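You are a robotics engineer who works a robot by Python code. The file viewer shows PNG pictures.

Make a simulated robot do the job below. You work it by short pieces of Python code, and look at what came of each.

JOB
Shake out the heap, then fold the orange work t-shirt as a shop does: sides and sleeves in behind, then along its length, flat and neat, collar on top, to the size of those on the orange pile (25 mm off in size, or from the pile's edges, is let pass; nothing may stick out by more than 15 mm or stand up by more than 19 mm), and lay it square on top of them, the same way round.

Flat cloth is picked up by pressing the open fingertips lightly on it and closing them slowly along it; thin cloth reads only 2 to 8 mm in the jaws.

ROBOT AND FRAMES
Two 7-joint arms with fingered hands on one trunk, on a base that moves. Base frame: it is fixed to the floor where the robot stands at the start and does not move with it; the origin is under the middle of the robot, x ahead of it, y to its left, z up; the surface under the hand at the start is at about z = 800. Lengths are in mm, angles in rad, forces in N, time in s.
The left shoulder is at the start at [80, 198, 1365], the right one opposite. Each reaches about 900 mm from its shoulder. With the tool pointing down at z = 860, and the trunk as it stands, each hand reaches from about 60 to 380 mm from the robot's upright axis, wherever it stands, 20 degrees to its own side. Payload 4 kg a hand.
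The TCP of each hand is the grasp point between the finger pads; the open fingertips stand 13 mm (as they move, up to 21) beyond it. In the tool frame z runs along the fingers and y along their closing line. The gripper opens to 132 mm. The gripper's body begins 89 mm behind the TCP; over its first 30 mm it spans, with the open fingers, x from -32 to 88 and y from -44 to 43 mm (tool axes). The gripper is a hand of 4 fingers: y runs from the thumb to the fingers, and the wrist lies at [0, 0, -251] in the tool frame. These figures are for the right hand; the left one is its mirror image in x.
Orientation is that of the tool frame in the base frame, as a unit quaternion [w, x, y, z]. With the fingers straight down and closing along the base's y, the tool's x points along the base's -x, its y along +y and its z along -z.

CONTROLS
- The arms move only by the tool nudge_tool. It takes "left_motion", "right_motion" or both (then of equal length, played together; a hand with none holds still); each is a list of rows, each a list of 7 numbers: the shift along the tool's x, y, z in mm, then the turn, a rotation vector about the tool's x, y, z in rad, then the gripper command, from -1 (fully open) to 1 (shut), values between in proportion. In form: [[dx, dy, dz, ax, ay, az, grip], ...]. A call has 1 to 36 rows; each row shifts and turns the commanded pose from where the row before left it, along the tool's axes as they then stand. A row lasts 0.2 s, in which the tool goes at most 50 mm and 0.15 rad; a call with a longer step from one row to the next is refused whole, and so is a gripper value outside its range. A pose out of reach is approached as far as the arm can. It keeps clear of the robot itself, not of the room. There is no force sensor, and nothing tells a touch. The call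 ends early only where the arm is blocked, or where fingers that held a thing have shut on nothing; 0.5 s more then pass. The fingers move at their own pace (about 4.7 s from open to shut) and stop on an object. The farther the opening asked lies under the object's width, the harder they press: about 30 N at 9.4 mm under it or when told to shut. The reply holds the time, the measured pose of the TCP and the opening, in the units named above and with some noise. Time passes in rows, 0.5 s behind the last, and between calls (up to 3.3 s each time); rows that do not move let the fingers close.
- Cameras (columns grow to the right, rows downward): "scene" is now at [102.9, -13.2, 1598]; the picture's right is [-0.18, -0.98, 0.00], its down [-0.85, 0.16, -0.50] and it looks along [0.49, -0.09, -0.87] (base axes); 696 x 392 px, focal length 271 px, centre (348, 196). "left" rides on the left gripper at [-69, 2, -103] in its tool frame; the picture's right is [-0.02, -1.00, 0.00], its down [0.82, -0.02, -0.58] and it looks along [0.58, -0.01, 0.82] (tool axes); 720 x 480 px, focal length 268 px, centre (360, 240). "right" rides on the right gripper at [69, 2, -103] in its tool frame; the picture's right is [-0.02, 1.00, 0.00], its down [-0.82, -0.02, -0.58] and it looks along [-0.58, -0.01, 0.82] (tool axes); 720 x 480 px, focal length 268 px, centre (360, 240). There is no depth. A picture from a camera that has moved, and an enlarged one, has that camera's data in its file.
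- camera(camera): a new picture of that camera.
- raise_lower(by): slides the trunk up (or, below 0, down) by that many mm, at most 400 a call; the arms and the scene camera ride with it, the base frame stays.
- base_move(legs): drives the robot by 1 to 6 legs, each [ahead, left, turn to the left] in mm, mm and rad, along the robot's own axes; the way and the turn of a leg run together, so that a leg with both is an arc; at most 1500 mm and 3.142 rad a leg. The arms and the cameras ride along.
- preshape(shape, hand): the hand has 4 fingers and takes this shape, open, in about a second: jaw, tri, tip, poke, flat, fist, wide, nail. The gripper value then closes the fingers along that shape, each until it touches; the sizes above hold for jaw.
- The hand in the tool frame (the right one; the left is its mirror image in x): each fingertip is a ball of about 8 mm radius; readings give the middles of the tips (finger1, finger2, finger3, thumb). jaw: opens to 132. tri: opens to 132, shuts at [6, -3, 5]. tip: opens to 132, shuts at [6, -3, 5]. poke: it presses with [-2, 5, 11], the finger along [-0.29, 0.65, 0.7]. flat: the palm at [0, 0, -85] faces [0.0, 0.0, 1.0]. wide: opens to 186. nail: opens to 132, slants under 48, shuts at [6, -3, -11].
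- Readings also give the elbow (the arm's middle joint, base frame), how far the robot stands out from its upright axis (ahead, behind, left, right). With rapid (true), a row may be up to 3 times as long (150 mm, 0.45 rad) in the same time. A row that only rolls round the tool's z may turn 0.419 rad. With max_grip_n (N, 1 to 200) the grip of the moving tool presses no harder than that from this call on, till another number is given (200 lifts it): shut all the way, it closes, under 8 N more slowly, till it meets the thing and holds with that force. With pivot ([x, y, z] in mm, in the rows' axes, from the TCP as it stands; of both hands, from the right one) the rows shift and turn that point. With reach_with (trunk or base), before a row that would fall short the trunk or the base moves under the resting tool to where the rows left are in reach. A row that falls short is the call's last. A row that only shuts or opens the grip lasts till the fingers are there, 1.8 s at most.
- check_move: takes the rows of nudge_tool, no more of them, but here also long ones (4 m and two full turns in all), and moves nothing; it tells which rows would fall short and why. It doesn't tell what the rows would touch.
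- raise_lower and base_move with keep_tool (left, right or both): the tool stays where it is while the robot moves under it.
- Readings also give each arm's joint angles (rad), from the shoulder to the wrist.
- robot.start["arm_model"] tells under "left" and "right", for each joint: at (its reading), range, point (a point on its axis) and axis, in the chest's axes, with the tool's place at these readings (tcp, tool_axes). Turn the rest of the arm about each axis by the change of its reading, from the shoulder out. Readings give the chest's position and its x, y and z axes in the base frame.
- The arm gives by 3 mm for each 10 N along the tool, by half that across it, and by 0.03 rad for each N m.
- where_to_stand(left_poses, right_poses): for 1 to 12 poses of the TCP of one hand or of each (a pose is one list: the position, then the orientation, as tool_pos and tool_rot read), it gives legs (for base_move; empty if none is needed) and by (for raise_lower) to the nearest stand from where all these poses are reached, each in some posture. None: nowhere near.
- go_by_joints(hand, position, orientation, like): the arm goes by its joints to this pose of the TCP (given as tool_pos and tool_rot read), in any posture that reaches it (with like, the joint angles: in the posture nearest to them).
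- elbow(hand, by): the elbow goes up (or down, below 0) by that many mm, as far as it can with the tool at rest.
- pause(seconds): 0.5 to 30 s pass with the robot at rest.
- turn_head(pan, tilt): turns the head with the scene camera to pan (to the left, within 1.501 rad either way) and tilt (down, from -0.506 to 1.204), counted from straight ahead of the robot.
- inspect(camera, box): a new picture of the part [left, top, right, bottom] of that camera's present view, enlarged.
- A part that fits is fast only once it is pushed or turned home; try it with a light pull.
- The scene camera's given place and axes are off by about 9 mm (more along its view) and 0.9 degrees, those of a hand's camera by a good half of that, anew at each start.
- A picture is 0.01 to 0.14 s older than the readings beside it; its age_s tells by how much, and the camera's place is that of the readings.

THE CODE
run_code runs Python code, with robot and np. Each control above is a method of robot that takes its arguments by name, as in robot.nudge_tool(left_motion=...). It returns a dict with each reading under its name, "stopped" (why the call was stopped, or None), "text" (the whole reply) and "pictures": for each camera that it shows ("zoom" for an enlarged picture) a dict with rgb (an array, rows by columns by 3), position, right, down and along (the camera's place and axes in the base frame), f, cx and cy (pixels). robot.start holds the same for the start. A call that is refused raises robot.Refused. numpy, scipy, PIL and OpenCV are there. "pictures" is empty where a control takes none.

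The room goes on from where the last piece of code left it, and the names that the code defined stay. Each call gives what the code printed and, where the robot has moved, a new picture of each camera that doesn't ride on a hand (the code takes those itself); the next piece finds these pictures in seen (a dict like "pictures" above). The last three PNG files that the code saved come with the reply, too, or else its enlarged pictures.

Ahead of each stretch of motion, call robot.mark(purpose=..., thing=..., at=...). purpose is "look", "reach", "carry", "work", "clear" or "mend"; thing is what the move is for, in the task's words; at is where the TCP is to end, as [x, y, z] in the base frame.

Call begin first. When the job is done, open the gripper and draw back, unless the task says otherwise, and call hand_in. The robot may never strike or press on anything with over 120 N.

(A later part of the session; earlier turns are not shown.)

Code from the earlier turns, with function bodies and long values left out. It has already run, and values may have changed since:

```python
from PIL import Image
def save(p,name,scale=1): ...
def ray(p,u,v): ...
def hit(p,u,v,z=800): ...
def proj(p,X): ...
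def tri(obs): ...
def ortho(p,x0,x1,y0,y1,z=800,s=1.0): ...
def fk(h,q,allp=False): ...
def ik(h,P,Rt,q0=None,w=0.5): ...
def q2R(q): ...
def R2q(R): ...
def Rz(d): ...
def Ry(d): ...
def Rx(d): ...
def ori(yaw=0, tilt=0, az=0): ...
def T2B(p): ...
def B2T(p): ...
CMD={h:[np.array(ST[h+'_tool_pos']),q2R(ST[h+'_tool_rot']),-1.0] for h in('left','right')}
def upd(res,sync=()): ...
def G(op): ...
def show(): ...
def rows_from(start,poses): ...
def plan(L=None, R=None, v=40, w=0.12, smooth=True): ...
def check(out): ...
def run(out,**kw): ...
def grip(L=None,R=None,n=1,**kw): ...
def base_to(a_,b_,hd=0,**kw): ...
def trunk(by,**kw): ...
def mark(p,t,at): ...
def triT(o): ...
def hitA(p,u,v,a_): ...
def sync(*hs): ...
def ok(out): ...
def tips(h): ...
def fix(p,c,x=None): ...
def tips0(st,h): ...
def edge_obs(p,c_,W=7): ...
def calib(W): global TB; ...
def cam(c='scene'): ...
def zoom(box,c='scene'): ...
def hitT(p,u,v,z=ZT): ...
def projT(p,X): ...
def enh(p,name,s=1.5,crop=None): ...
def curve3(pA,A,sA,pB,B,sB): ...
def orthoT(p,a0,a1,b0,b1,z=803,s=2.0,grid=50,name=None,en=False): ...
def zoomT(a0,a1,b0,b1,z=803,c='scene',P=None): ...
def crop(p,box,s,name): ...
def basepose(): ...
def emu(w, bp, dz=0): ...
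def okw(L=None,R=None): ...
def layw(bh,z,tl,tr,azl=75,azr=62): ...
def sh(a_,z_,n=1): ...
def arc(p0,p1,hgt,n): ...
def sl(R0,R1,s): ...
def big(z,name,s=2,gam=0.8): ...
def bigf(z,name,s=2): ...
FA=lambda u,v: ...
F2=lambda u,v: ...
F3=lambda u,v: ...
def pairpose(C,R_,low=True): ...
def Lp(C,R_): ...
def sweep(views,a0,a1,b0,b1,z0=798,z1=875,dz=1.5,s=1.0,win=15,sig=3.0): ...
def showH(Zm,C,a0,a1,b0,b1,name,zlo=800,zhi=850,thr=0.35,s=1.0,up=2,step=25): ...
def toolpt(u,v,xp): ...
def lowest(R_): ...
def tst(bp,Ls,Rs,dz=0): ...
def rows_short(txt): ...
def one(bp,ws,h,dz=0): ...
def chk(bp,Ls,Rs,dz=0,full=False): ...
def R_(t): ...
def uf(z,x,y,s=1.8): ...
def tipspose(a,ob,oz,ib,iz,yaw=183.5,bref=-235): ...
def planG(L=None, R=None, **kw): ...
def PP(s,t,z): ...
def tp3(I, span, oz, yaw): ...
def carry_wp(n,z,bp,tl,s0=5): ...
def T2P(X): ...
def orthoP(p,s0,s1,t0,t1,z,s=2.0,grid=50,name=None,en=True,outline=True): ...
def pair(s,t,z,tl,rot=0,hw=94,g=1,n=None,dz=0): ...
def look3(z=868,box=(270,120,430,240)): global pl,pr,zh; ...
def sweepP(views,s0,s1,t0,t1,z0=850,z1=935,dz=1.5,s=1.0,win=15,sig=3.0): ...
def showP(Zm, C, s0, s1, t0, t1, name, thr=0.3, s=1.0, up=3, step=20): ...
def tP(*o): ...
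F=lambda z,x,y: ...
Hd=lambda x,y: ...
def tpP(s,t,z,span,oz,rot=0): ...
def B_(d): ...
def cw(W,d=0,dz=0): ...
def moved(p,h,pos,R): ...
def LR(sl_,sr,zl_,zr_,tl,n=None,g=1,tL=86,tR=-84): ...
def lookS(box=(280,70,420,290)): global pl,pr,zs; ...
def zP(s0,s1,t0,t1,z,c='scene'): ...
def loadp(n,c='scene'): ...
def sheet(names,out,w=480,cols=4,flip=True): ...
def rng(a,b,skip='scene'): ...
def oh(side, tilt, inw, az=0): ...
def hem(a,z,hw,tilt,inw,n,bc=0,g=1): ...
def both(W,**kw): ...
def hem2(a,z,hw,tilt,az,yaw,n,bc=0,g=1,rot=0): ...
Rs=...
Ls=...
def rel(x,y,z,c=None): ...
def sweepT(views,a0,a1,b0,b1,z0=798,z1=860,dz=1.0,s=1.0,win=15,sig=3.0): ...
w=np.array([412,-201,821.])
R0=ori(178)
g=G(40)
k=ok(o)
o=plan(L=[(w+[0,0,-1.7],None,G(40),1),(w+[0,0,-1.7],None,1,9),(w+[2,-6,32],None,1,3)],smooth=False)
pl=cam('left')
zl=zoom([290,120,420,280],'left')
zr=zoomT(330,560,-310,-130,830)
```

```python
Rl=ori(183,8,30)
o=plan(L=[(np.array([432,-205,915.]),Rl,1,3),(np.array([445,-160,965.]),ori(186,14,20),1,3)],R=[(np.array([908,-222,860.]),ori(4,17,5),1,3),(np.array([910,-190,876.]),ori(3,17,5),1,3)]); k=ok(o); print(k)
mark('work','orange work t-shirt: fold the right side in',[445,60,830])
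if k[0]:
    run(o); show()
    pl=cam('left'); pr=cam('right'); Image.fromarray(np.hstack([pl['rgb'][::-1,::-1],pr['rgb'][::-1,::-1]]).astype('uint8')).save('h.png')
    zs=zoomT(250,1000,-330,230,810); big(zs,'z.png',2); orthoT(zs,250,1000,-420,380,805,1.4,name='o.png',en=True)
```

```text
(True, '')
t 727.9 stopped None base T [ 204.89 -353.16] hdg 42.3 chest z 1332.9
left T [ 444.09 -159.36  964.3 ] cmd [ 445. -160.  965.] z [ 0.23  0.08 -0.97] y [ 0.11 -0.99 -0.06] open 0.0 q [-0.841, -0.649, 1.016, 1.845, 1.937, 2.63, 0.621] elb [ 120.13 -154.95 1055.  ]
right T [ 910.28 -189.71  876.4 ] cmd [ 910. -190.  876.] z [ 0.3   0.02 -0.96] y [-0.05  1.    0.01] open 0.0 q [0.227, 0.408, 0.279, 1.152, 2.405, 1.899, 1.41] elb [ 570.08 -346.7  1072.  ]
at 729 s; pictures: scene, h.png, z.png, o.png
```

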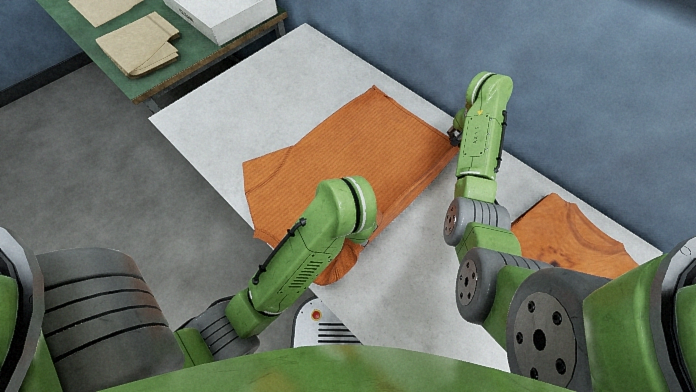

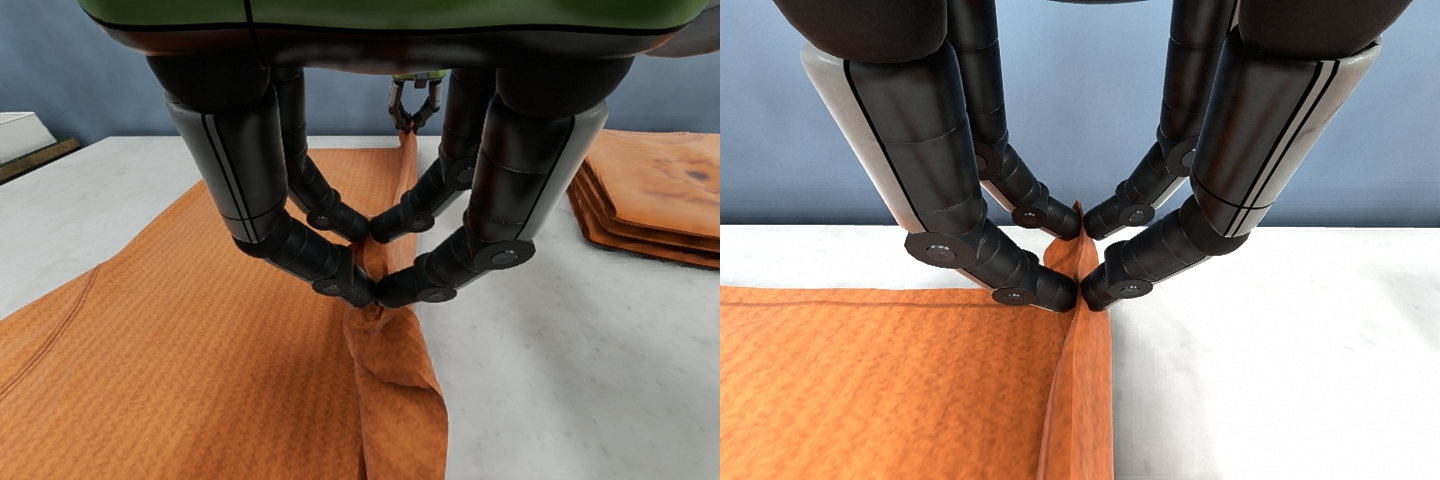

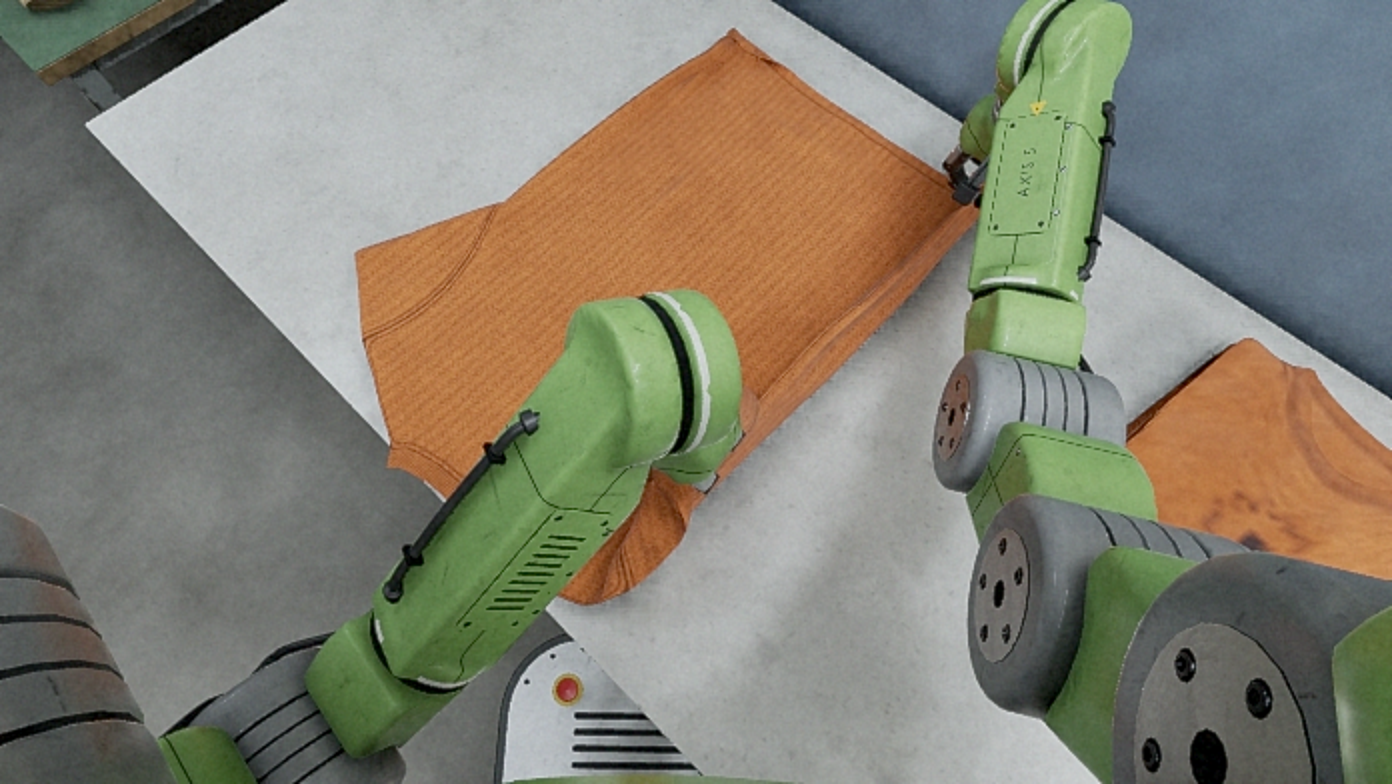

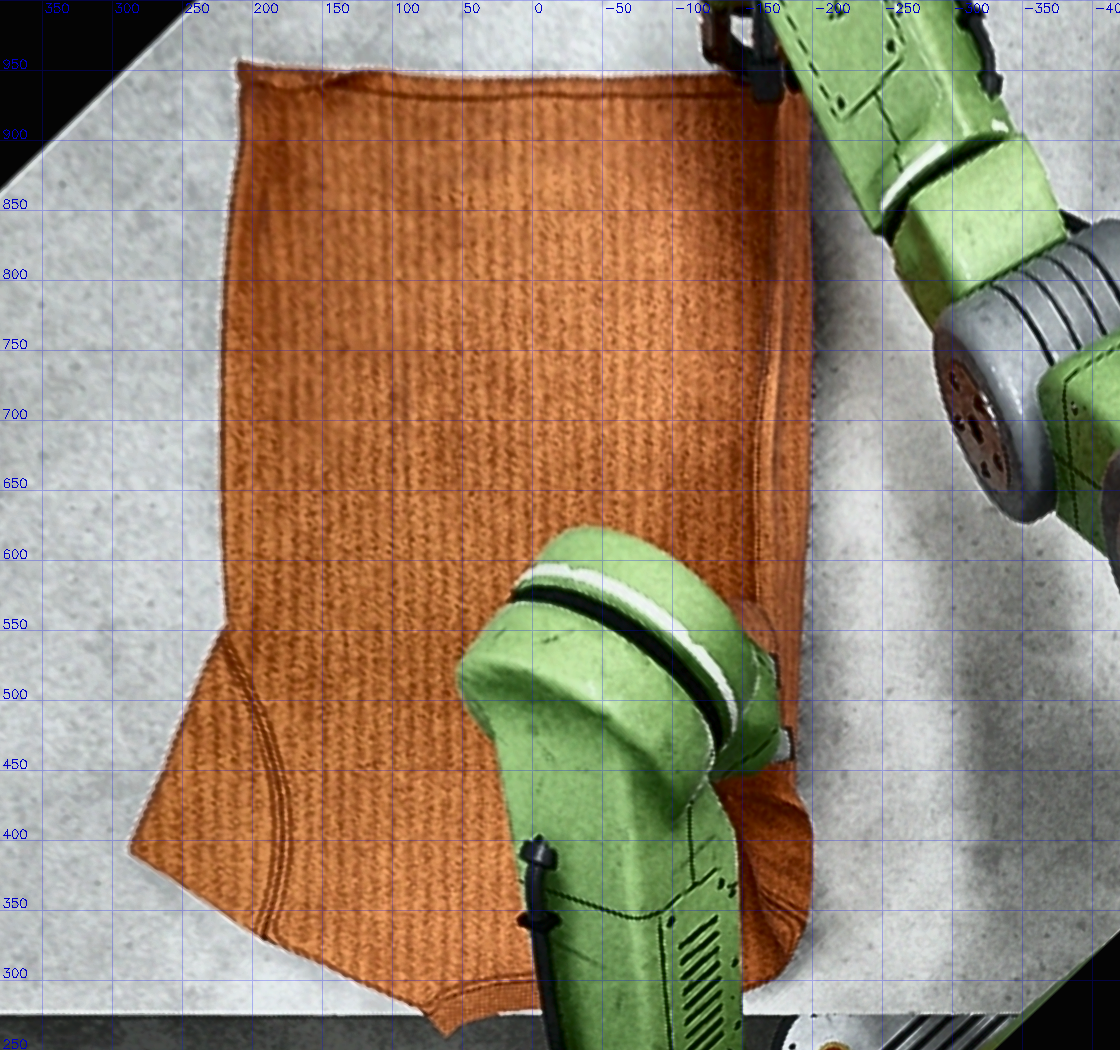

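```python
L=[(np.array([450,-90,960.]),ori(170,8,0),1,3),(np.array([452,-20,915.]),ori(156,10,-110),1,3),(np.array([452,24,856.]),ori(145,25,-126),1,3)]
R=[(np.array([912,-145,880.]),ori(2,17,0),1,3),(np.array([913,-105,860.]),ori(1,15,-5),1,3),(np.array([913,-86,840.]),ori(0,14,-10),1,3)]
o=plan(L=L,R=R); k=ok(o); print(k)
if k[0]:
    run(o); show()
    pl=cam('left'); pr=cam('right'); Image.fromarray(np.hstack([pl['rgb'][::-1,::-1],pr['rgb'][::-1,::-1]]).astype('uint8')).save('h.png')
    zs=zoomT(250,1000,-330,230,810); big(zs,'z.png',2); orthoT(zs,250,1000,-420,380,809,1.4,name='o.png',en=True)
```

```text
(True, '')
t 731.1 stopped None base T [ 204.95 -353.03] hdg 42.3 chest z 1334.0
left T [450.14  24.11 855.6 ] cmd [452.  24. 856.] z [-0.25 -0.35 -0.9 ] y [-0.52 -0.74  0.43] open 0.0 q [-0.138, -0.037, 1.147, 0.449, 2.241, 2.59, -0.674] elb [ 260.05  -64.48 1124.  ]
right T [913.35 -85.29 839.9 ] cmd [913. -86. 840.] z [ 0.24 -0.04 -0.97] y [ 0.01  1.   -0.04] open 0.0 q [0.065, 0.942, -0.087, 0.616, 2.496, 1.559, 1.827] elb [ 618.13 -266.23 1152.  ]
at 731 s; pictures: scene, h.png, z.png, o.png
```

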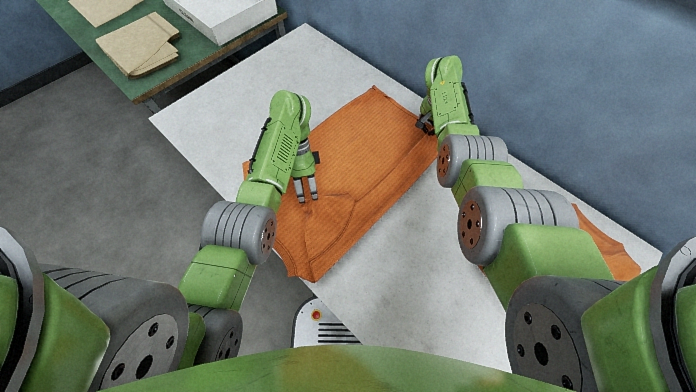

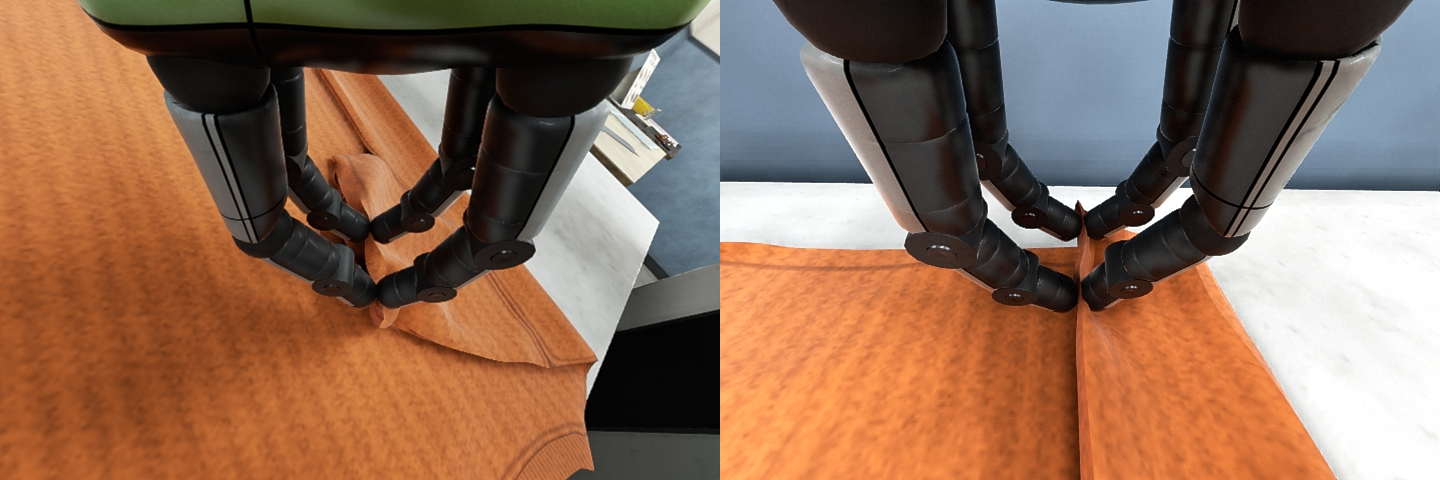

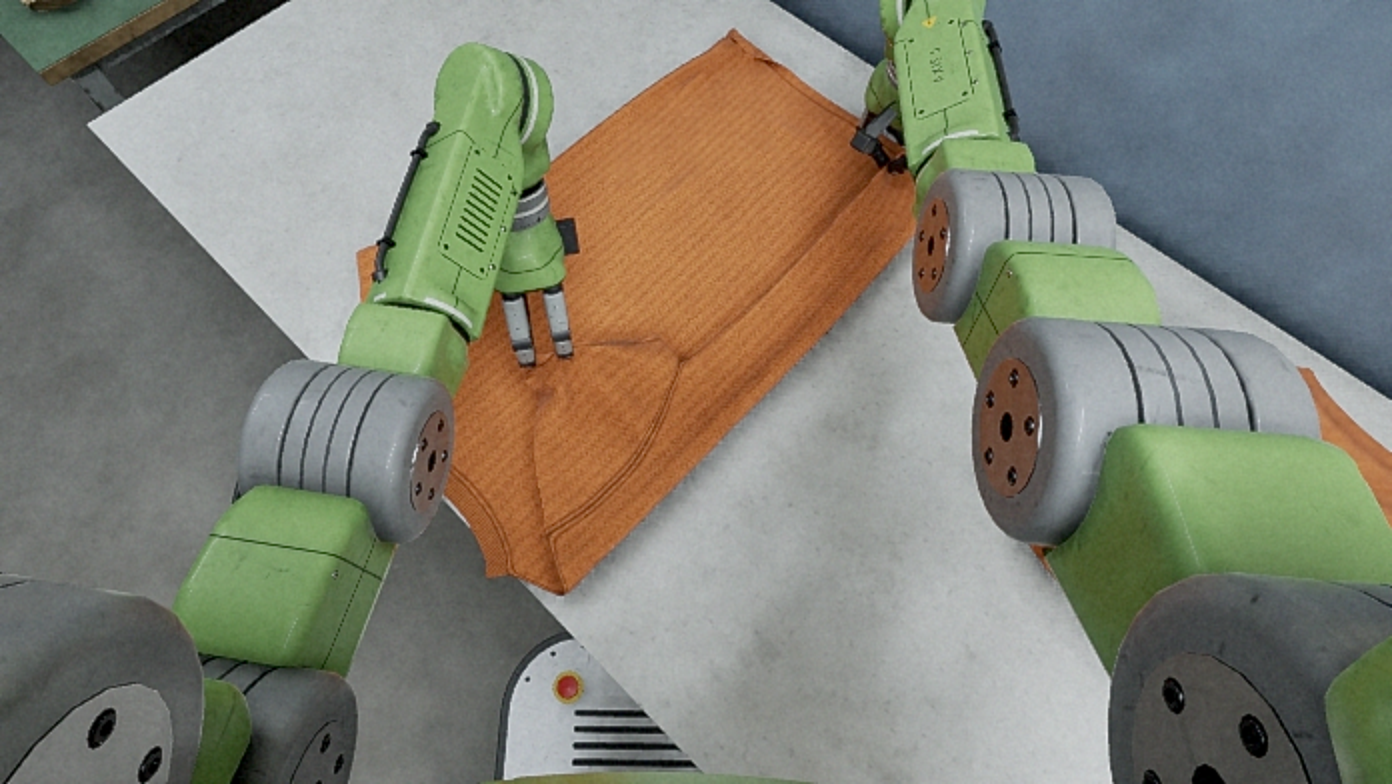

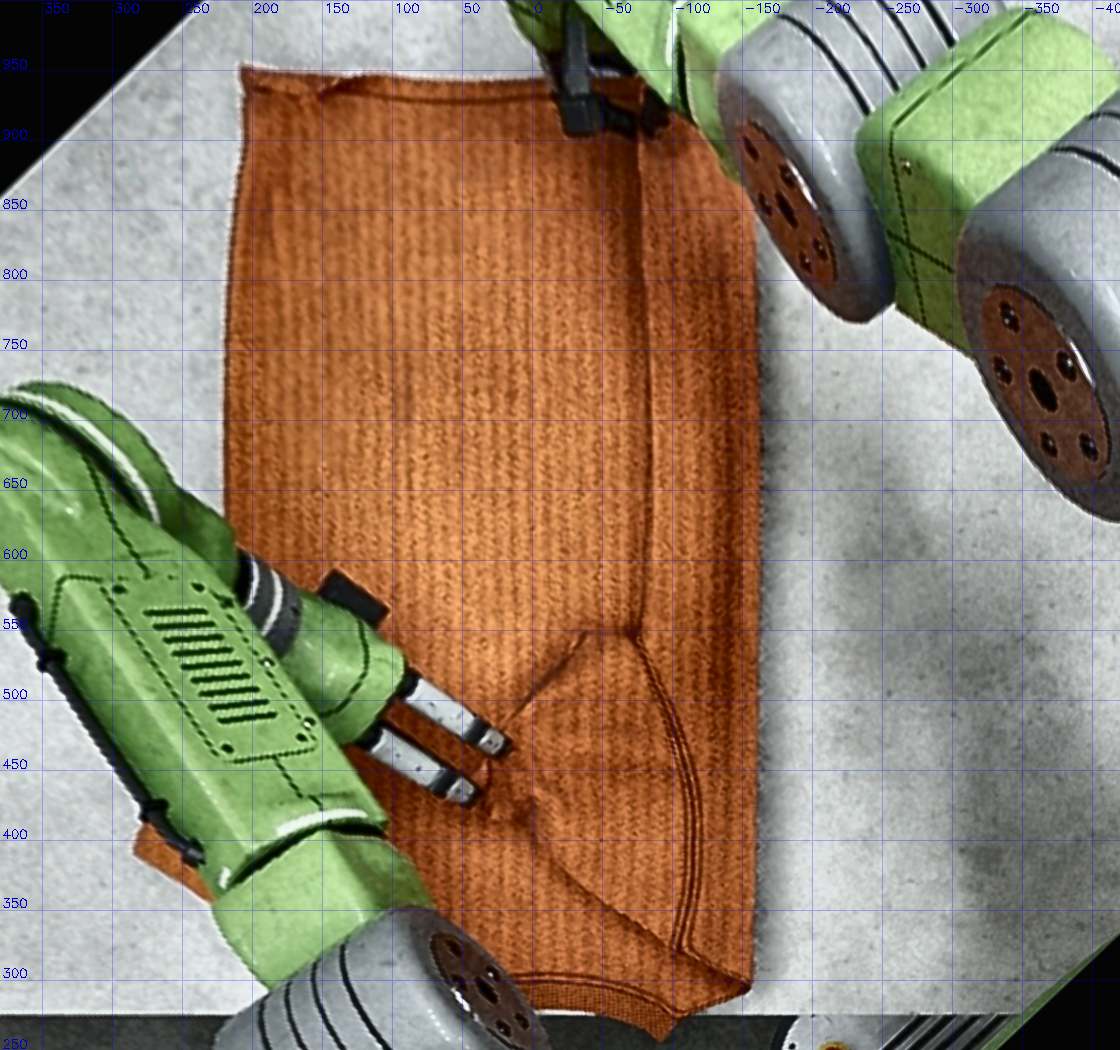

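```python
L=[(np.array([455,42,832.]),ori(145,28,-126),1,3)]
R=[(np.array([916,-64,829.]),ori(0,12,-12),1,3)]
print(lowest(L[0][1]),lowest(R[0][1]))
o=plan(L=L,R=R); k=ok(o); print(k)
if k[0]:
    run(o); show()
    pl=cam('left'); pr=cam('right'); Image.fromarray(np.hstack([pl['rgb'][::-1,::-1],pr['rgb'][::-1,::-1]]).astype('uint8')).save('h.png')
    zs=zoomT(250,1000,-330,230,810); orthoT(zs,250,1000,-420,380,809,1.4,name='o.png',en=True)
```

```text
-16.317419797678916 -16.897185960780824
(False, 'right hand would fall short: row 2, 3 (row 2: the arm is stretched; short by 8.0 mm and 0.017 rad; the last pose is in reach with the trunk moved by -')
at 731 s; pictures: scene
```

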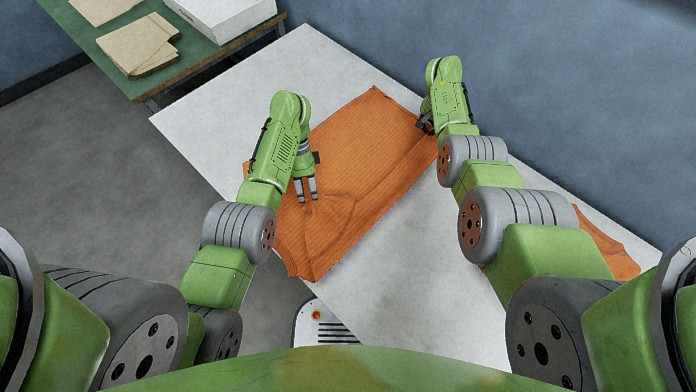

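```python
R=[(np.array([916,-64,831.]),ori(0,19,3),1,3)]
o=plan(L=L,R=R); k=ok(o); print(k)
if k[0]:
    run(o); show()
    pl=cam('left'); pr=cam('right'); Image.fromarray(np.hstack([pl['rgb'][::-1,::-1],pr['rgb'][::-1,::-1]]).astype('uint8')).save('h.png')
    zs=zoomT(250,1000,-330,230,810); orthoT(zs,250,1000,-420,380,809,1.4,name='o.png',en=True)
```

```text
(True, '')
t 732.6 stopped None base T [ 204.89 -353.16] hdg 42.3 chest z 1334.0
left T [453.95  42.83 831.4 ] cmd [455.  42. 832.] z [-0.28 -0.38 -0.88] y [-0.51 -0.72  0.47] open 0.0 q [-0.106, 0.147, 0.934, 0.391, 2.295, 2.515, -0.658] elb [ 279.95  -42.65 1121.  ]
right T [916.04 -63.36 830.6 ] cmd [916. -64. 831.] z [ 0.32  0.01 -0.95] y [-0.    1.    0.01] open 0.0 q [0.033, 0.902, -0.096, 0.656, 2.52, 1.426, 1.923] elb [ 606.09 -265.16 1140.  ]
at 733 s; pictures: scene, h.png, o.png
```

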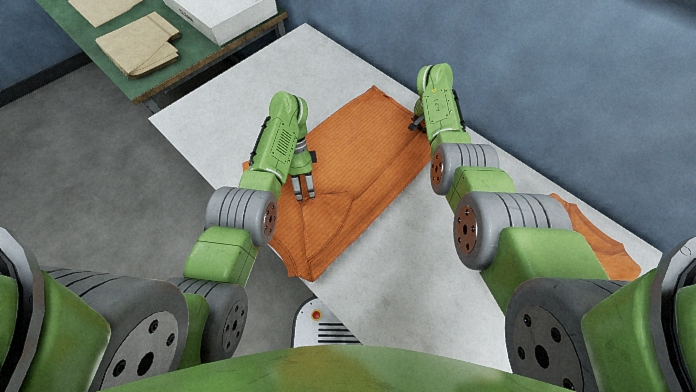

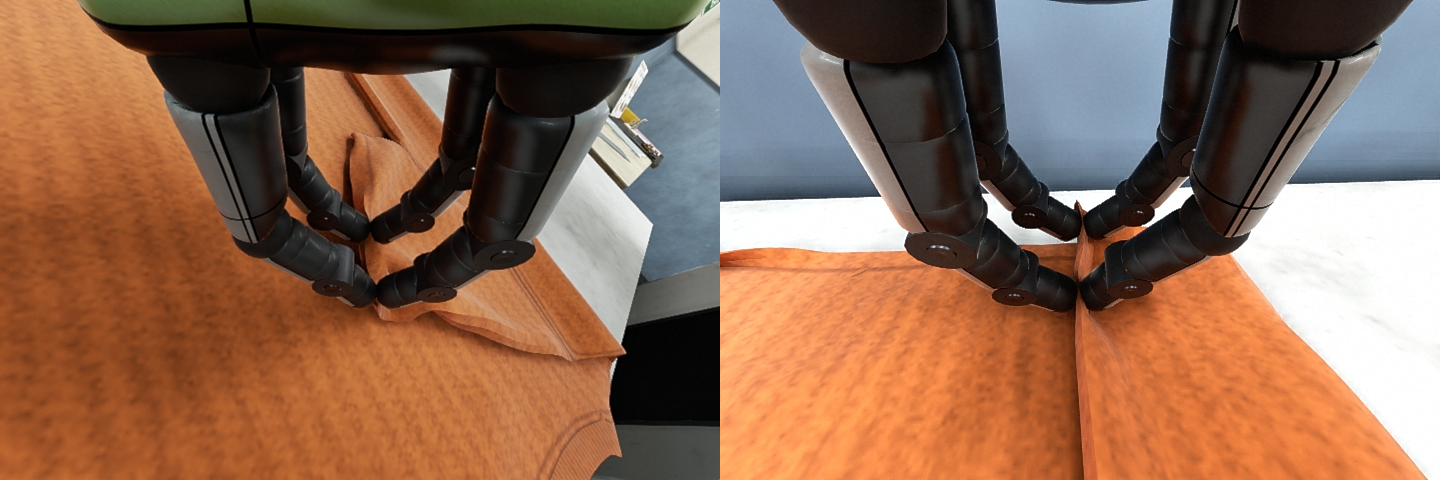

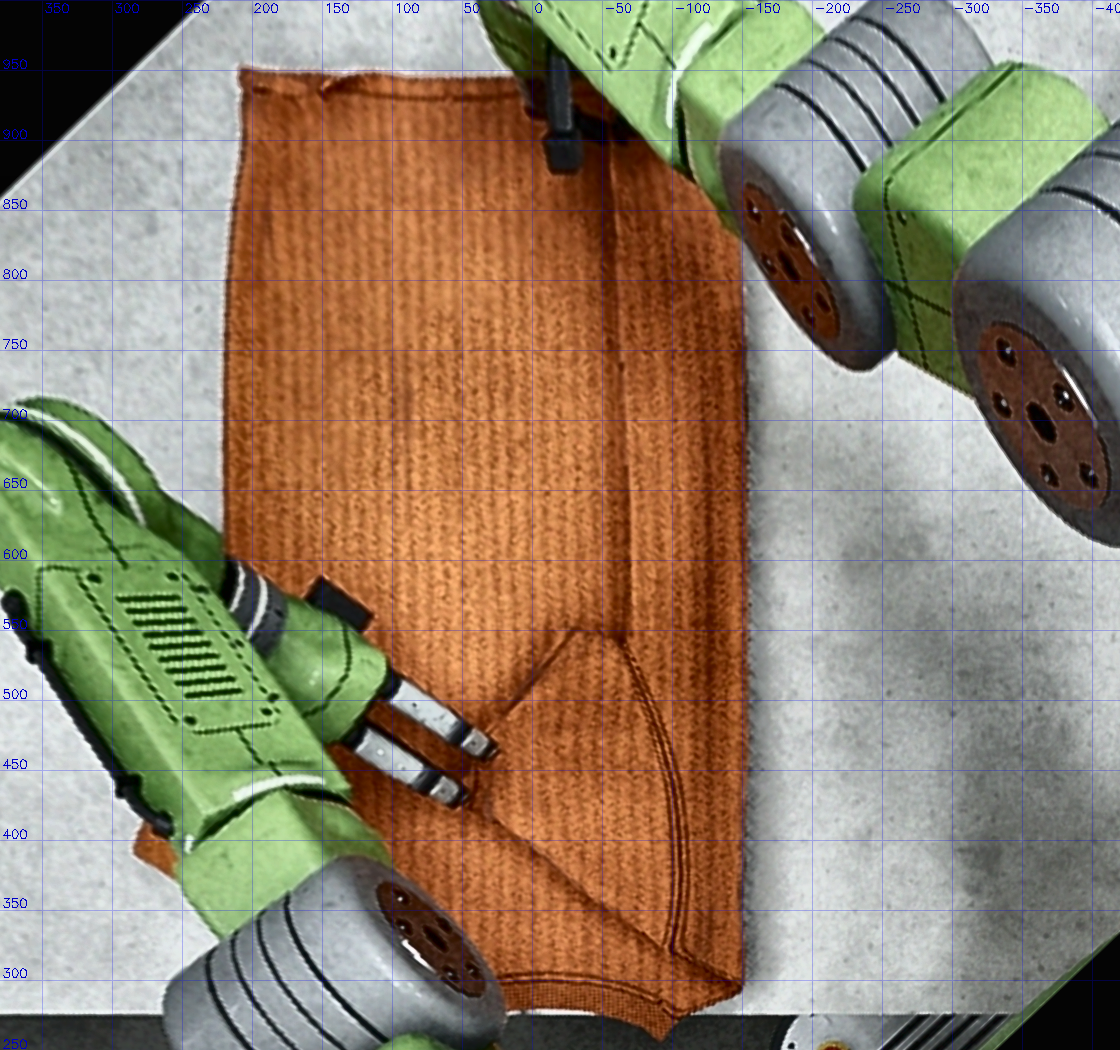

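```python
g=G(26)
L=[(np.array([455,43,835.]),None,g,6),(np.array([462,54,862.]),None,g,2),(np.array([500,20,940.]),ori(170,5,0),G(40),4)]
R=[(np.array([916,-62,833.]),None,g,6),(np.array([914,-50,862.]),ori(0,21,5),g,2),(np.array([860,-110,950.]),ori(10,18,20),G(40),4)]
o=plan(L=L,R=R); k=ok(o); print(k)
if k[0]:
    mark('clear','orange work t-shirt: right side folded',[500,20,940])
    run(o); show()
    zs=zoomT(250,1000,-330,230,810); orthoT(zs,250,1000,-420,380,809,1.4,name='o.png',en=True)
Ls=[(np.array([912,210,830.]),ori(176,17,-5)),(np.array([912,120,880.]),ori(178,17,-5)),(np.array([916,35,831.]),ori(180,20,-3))]
Rs=[(np.array([410,270,880.]),ori(-23)),(np.array([410,270,815.]),ori(-23)),(np.array([410,130,950.]),ori(0,14,-20)),(np.array([410,-25,835.]),ori(23,20,110)),(np.array([400,30,830.]),ori(0)),(np.array([452,-75,835.]),ori(35,25,126))]
for bp in ((205,330,-42),(205,400,-45),(215,390,-48),(190,380,-40),(215,420,-52)):
    for dz in (0,-50):
        print(bp,dz,chk(bp,Ls,None,dz),'|',chk(bp,None,Rs,dz))
```

```text
(True, '')
Traceback (most recent call last):
  File "code306", line 8, in <module>
    run(o); show()
    ~~~^^^
  File "code7", line 67, in run
    res=upd(robot.nudge_tool(**k,**kw))
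            ~~~~~~~~~~~~~~~~^^^^^^^^^^
Refused: row 9 steps farther than a row can; nothing moved
at 733 s; pictures: scene
```

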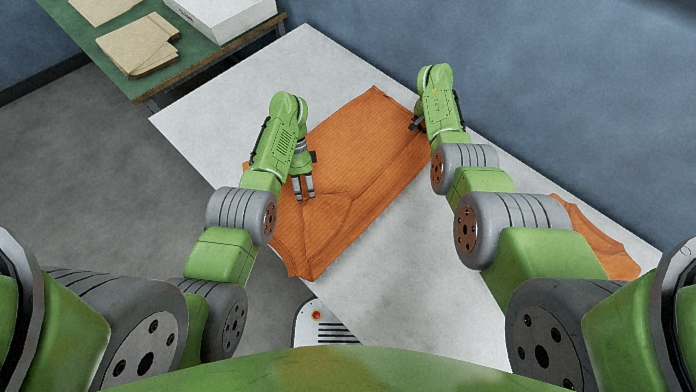

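```python
Ls=[(np.array([912,210,830.]),ori(176,17,-5)),(np.array([912,120,880.]),ori(178,17,-5)),(np.array([916,35,831.]),ori(180,20,-3))]
Rs=[(np.array([410,270,880.]),ori(-23)),(np.array([410,270,815.]),ori(-23)),(np.array([410,130,950.]),ori(0,14,-20)),(np.array([410,-25,835.]),ori(23,20,110)),(np.array([400,30,830.]),ori(0)),(np.array([452,-75,835.]),ori(35,25,126))]
for bp in ((205,330,-42),(205,400,-45),(215,390,-48),(190,380,-40),(215,420,-52)):
    for dz in (0,-50):
        print(bp,dz,chk(bp,Ls,None,dz),'|',chk(bp,None,Rs,dz))
```

```text
(205, 330, -42) 0 ok | R[2|the arm would meet the other|65,0.00] 
(205, 330, -42) -50 ok | R[2|the arm would meet the other|22,0.00] 
(205, 400, -45) 0 L[3|the arm is stretched|38,0.02]  | ok
(205, 400, -45) -50 L[3|the arm is stretched|13,0.00]  | ok
(215, 390, -48) 0 L[3|the arm is stretched|7,0.00]  | ok
(215, 390, -48) -50 ok | ok
(190, 380, -40) 0 L[3|the arm is stretched|57,0.04]  | ok
(190, 380, -40) -50 L[3|the arm is stretched|33,0.02]  | ok
(215, 420, -52) 0 L[3|the arm is stretched|17,0.02]  | ok
(215, 420, -52) -50 ok | ok
at 733 s; pictures: scene
```

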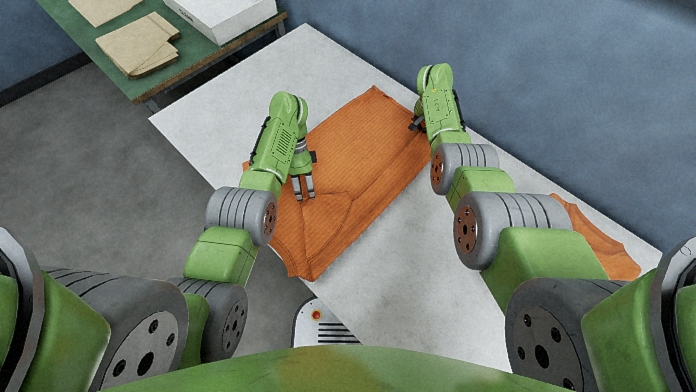

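```python
g=G(26); c=basepose()
L=[(np.array([455,43,835.]),None,g,6),(np.array([462,54,865.]),None,g,2),(rel(480,220,930),ori(c[2]+150,5,0),G(44),6),(rel(520,330,950),ori(c[2]+215,12,c[2]+40),G(44),9)]
R=[(np.array([916,-62,833.]),None,g,6),(np.array([914,-50,865.]),ori(0,21,5),g,2),(rel(560,-220,950),ori(20,14,25),G(44),6),(rel(300,-60,935),ori(c[2]+22,5,c[2]),G(44),9)]
o=plan(L=L,R=R); k=ok(o); print(k)
def mx(o): return {h:(round(max(np.linalg.norm(r[:3]) for r in rows_from(CMD[h],o[h]))),round(max(np.linalg.norm(r[3:6]) for r in rows_from(CMD[h],o[h])),3)) for h in o}
print(mx(o))
```

```text
(True, '')
{'left': (19, np.float64(0.161)), 'right': (34, np.float64(0.087))}
at 733 s; pictures: scene
```

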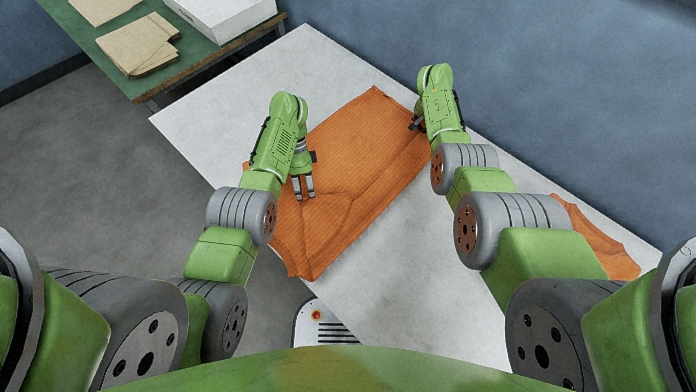

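```python
L[2]=L[2][:3]+(7,); R[2]=R[2][:3]+(7,)
def go(o,**kw):
    k=ok(o); m=mx(o)
    if not k[0] or (not kw.get('rapid') and any(v[0]>50 or v[1]>0.15 for v in m.values())): print('NOT RUN',k,m); return False
    r=run(o,**kw); show(); return r
o=plan(L=L,R=R)
mark('clear','orange work t-shirt: right side folded',rel(520,330,950))
if go(o):
    zs=zoomT(250,1000,-330,300,810); big(zs,'z.png',2); orthoT(zs,250,1000,-420,380,809,1.4,name='o.png',en=True)
```

```text
t 739.3 stopped None base T [ 204.89 -353.16] hdg 42.3 chest z 1333.1
left T [366.08 241.44 949.8 ] cmd [367.14 240.96 950.  ] z [ 0.03  0.2  -0.98] y [ 0.98 -0.22 -0.02] open 45.1 q [0.237, -0.126, 0.977, 1.215, 2.138, 2.4, 0.995] elb [ 199.39  -48.68 1083.1 ]
right T [ 466.89 -195.02  935.1 ] cmd [ 467.09 -195.52  935.  ] z [ 0.06  0.05 -1.  ] y [-0.9   0.43 -0.03] open 44.1 q [-0.6, -0.723, 0.974, 1.885, 1.77, 2.88, 0.449] elb [ 388.15 -480.54 1053.  ]
at 739 s; pictures: scene, z.png, o.png
```

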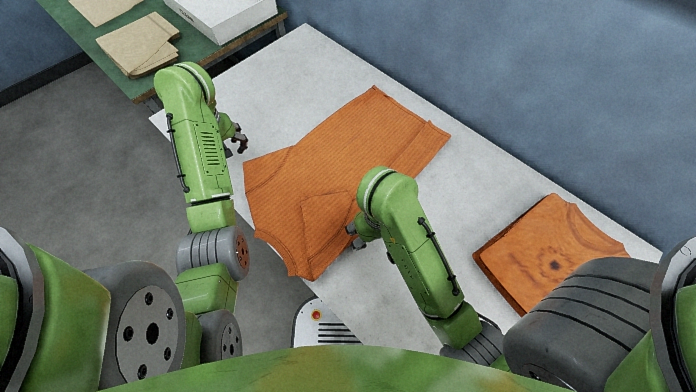

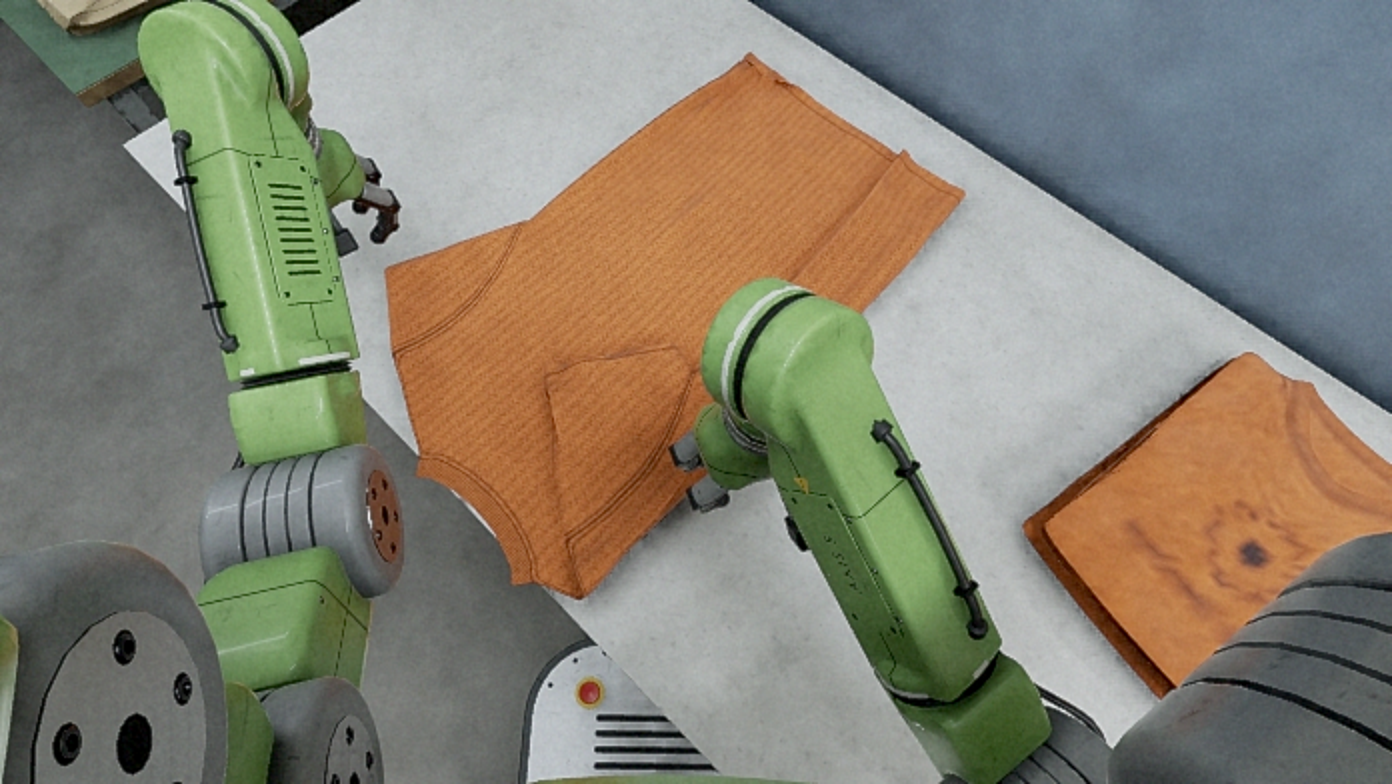

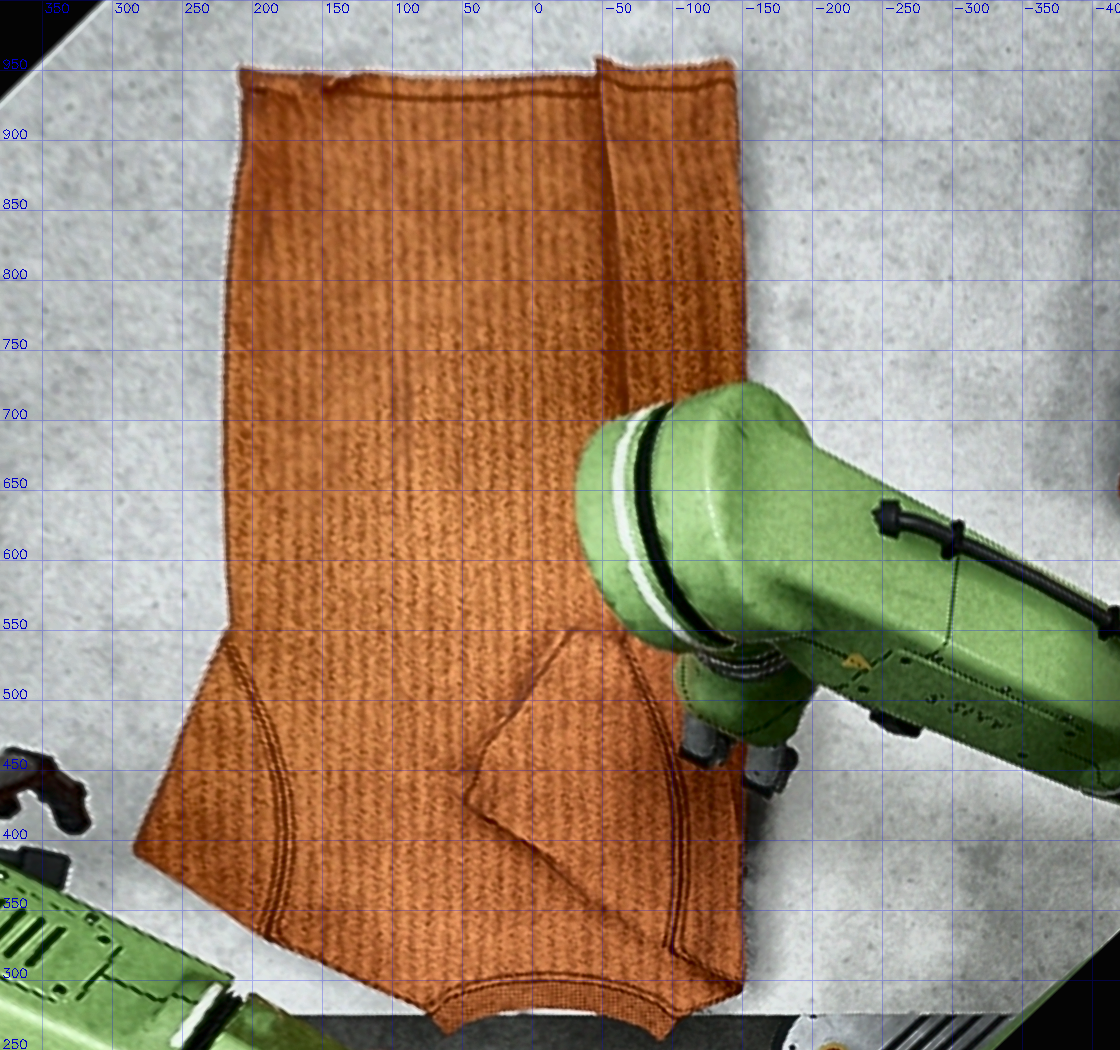

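```python
mark('reach','orange work t-shirt: left hem corner and left sleeve',[811,226,950])
r=base_to(208,360,-45); print(r['stopped']); show()
pl=cam('left'); pr=cam('right'); Image.fromarray(np.hstack([pl['rgb'][::-1,::-1],pr['rgb'][::-1,::-1]]).astype('uint8')).save('h.png')
zs=zoomT(250,1000,-200,330,810); big(zs,'z.png',2); orthoT(zs,250,1000,-420,380,809,1.4,name='o.png',en=True)
```

```text
None
t 744.1 stopped None base T [200.04 366.59] hdg -44.6 chest z 1333.1
left T [803.29 233.87 950.4 ] cmd [803.29 233.87 950.4 ] z [ 0.21 -0.02 -0.98] y [-0.17 -0.99 -0.02] open 45.1 q [0.237, -0.126, 0.979, 1.215, 2.138, 2.4, 0.995] elb [ 506.49  386.66 1083.  ]
right T [372.59 111.24 934.6 ] cmd [372.59 111.24 934.6 ] z [ 0.06 -0.06 -1.  ] y [ 0.39  0.92 -0.03] open 44.1 q [-0.6, -0.723, 0.969, 1.887, 1.77, 2.88, 0.449] elb [  84.15  176.87 1053.  ]
at 744 s; pictures: scene, h.png, z.png, o.png
```

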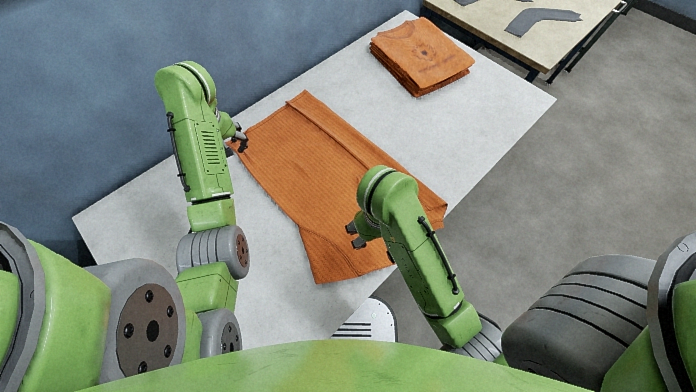

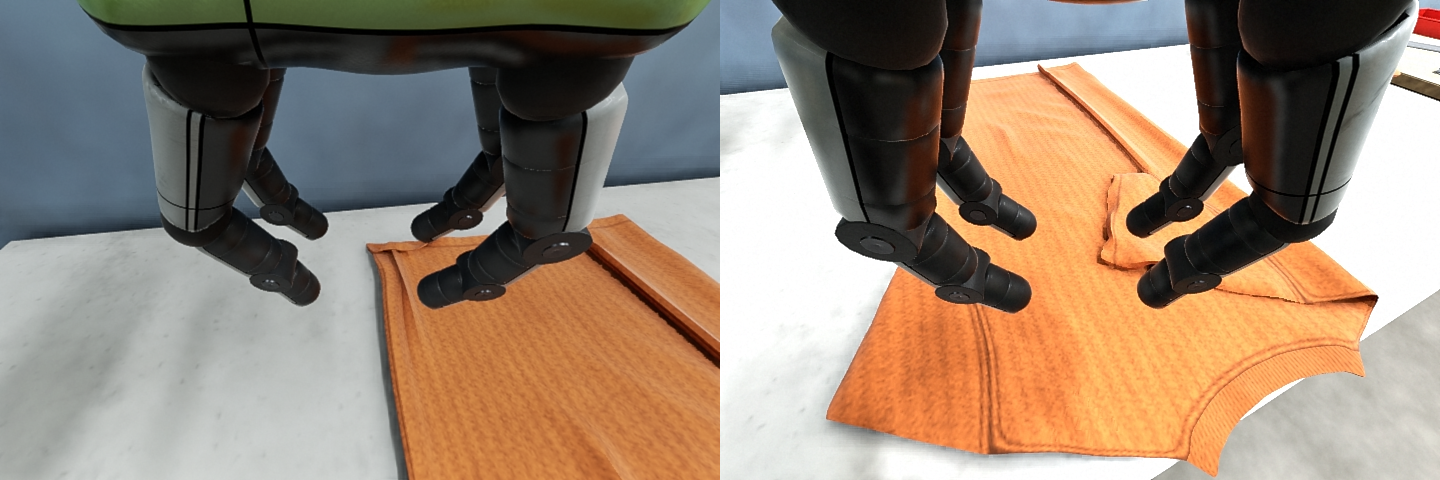

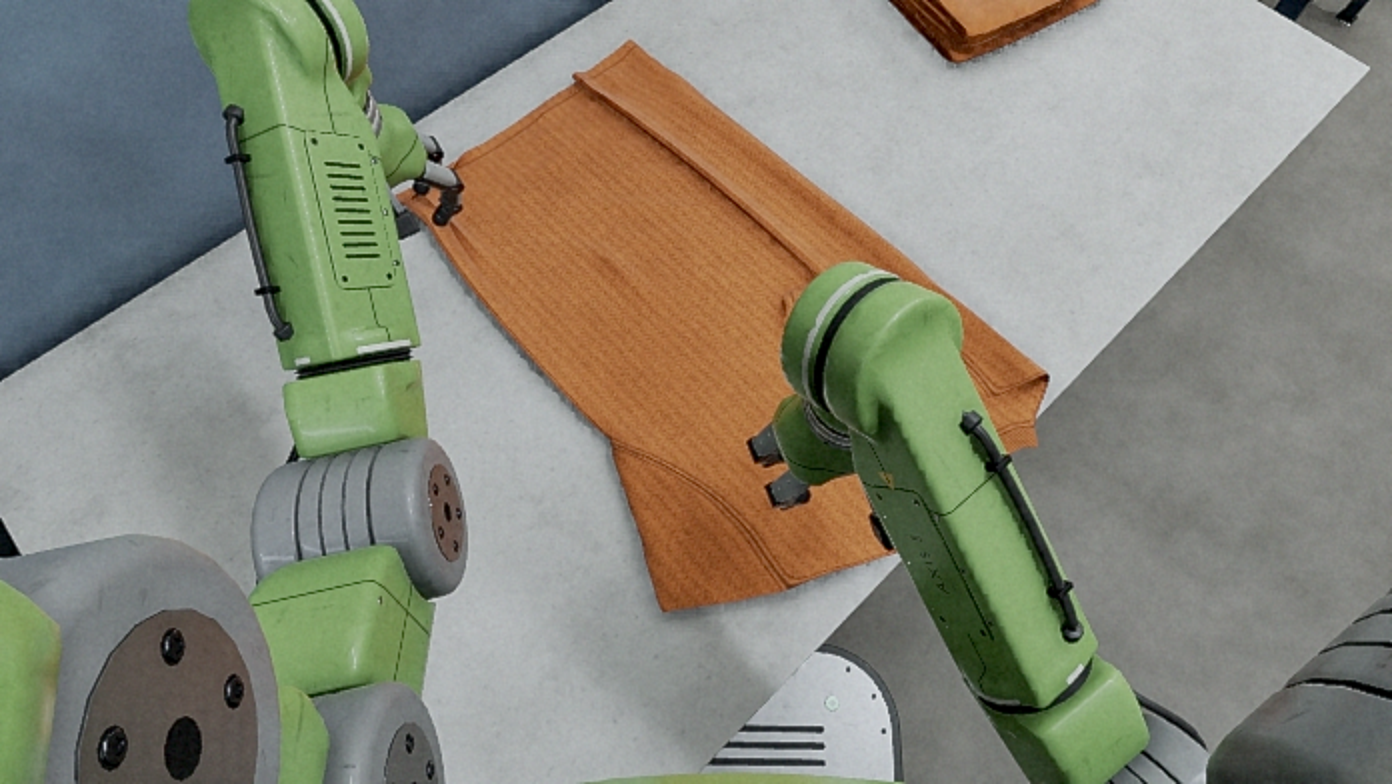

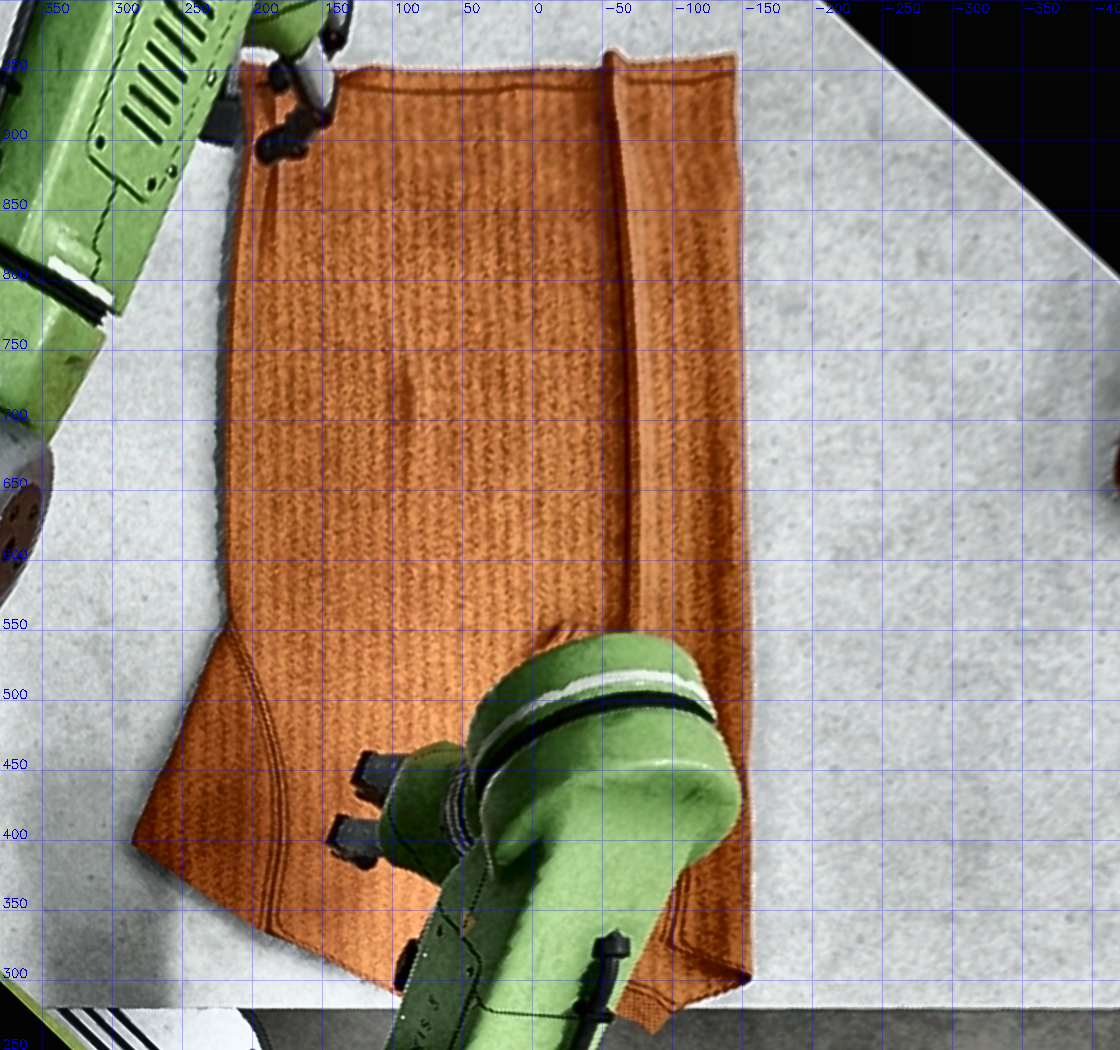

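```python
zl=zoom([270,160,390,260],'left'); bigf(zl,'l.png',1.7)
zz=zoom([400,0,660,190],'right'); bigf(zz,'r.png',1.7)
Image.fromarray(np.hstack([orthoT(zl,830,970,130,250,808,5,grid=25,en=True),orthoT(zz,340,480,200,320,810,5,grid=25,en=True)])).save('o.png')
```

```text
at 744 s; pictures: l.png, r.png, o.png
```

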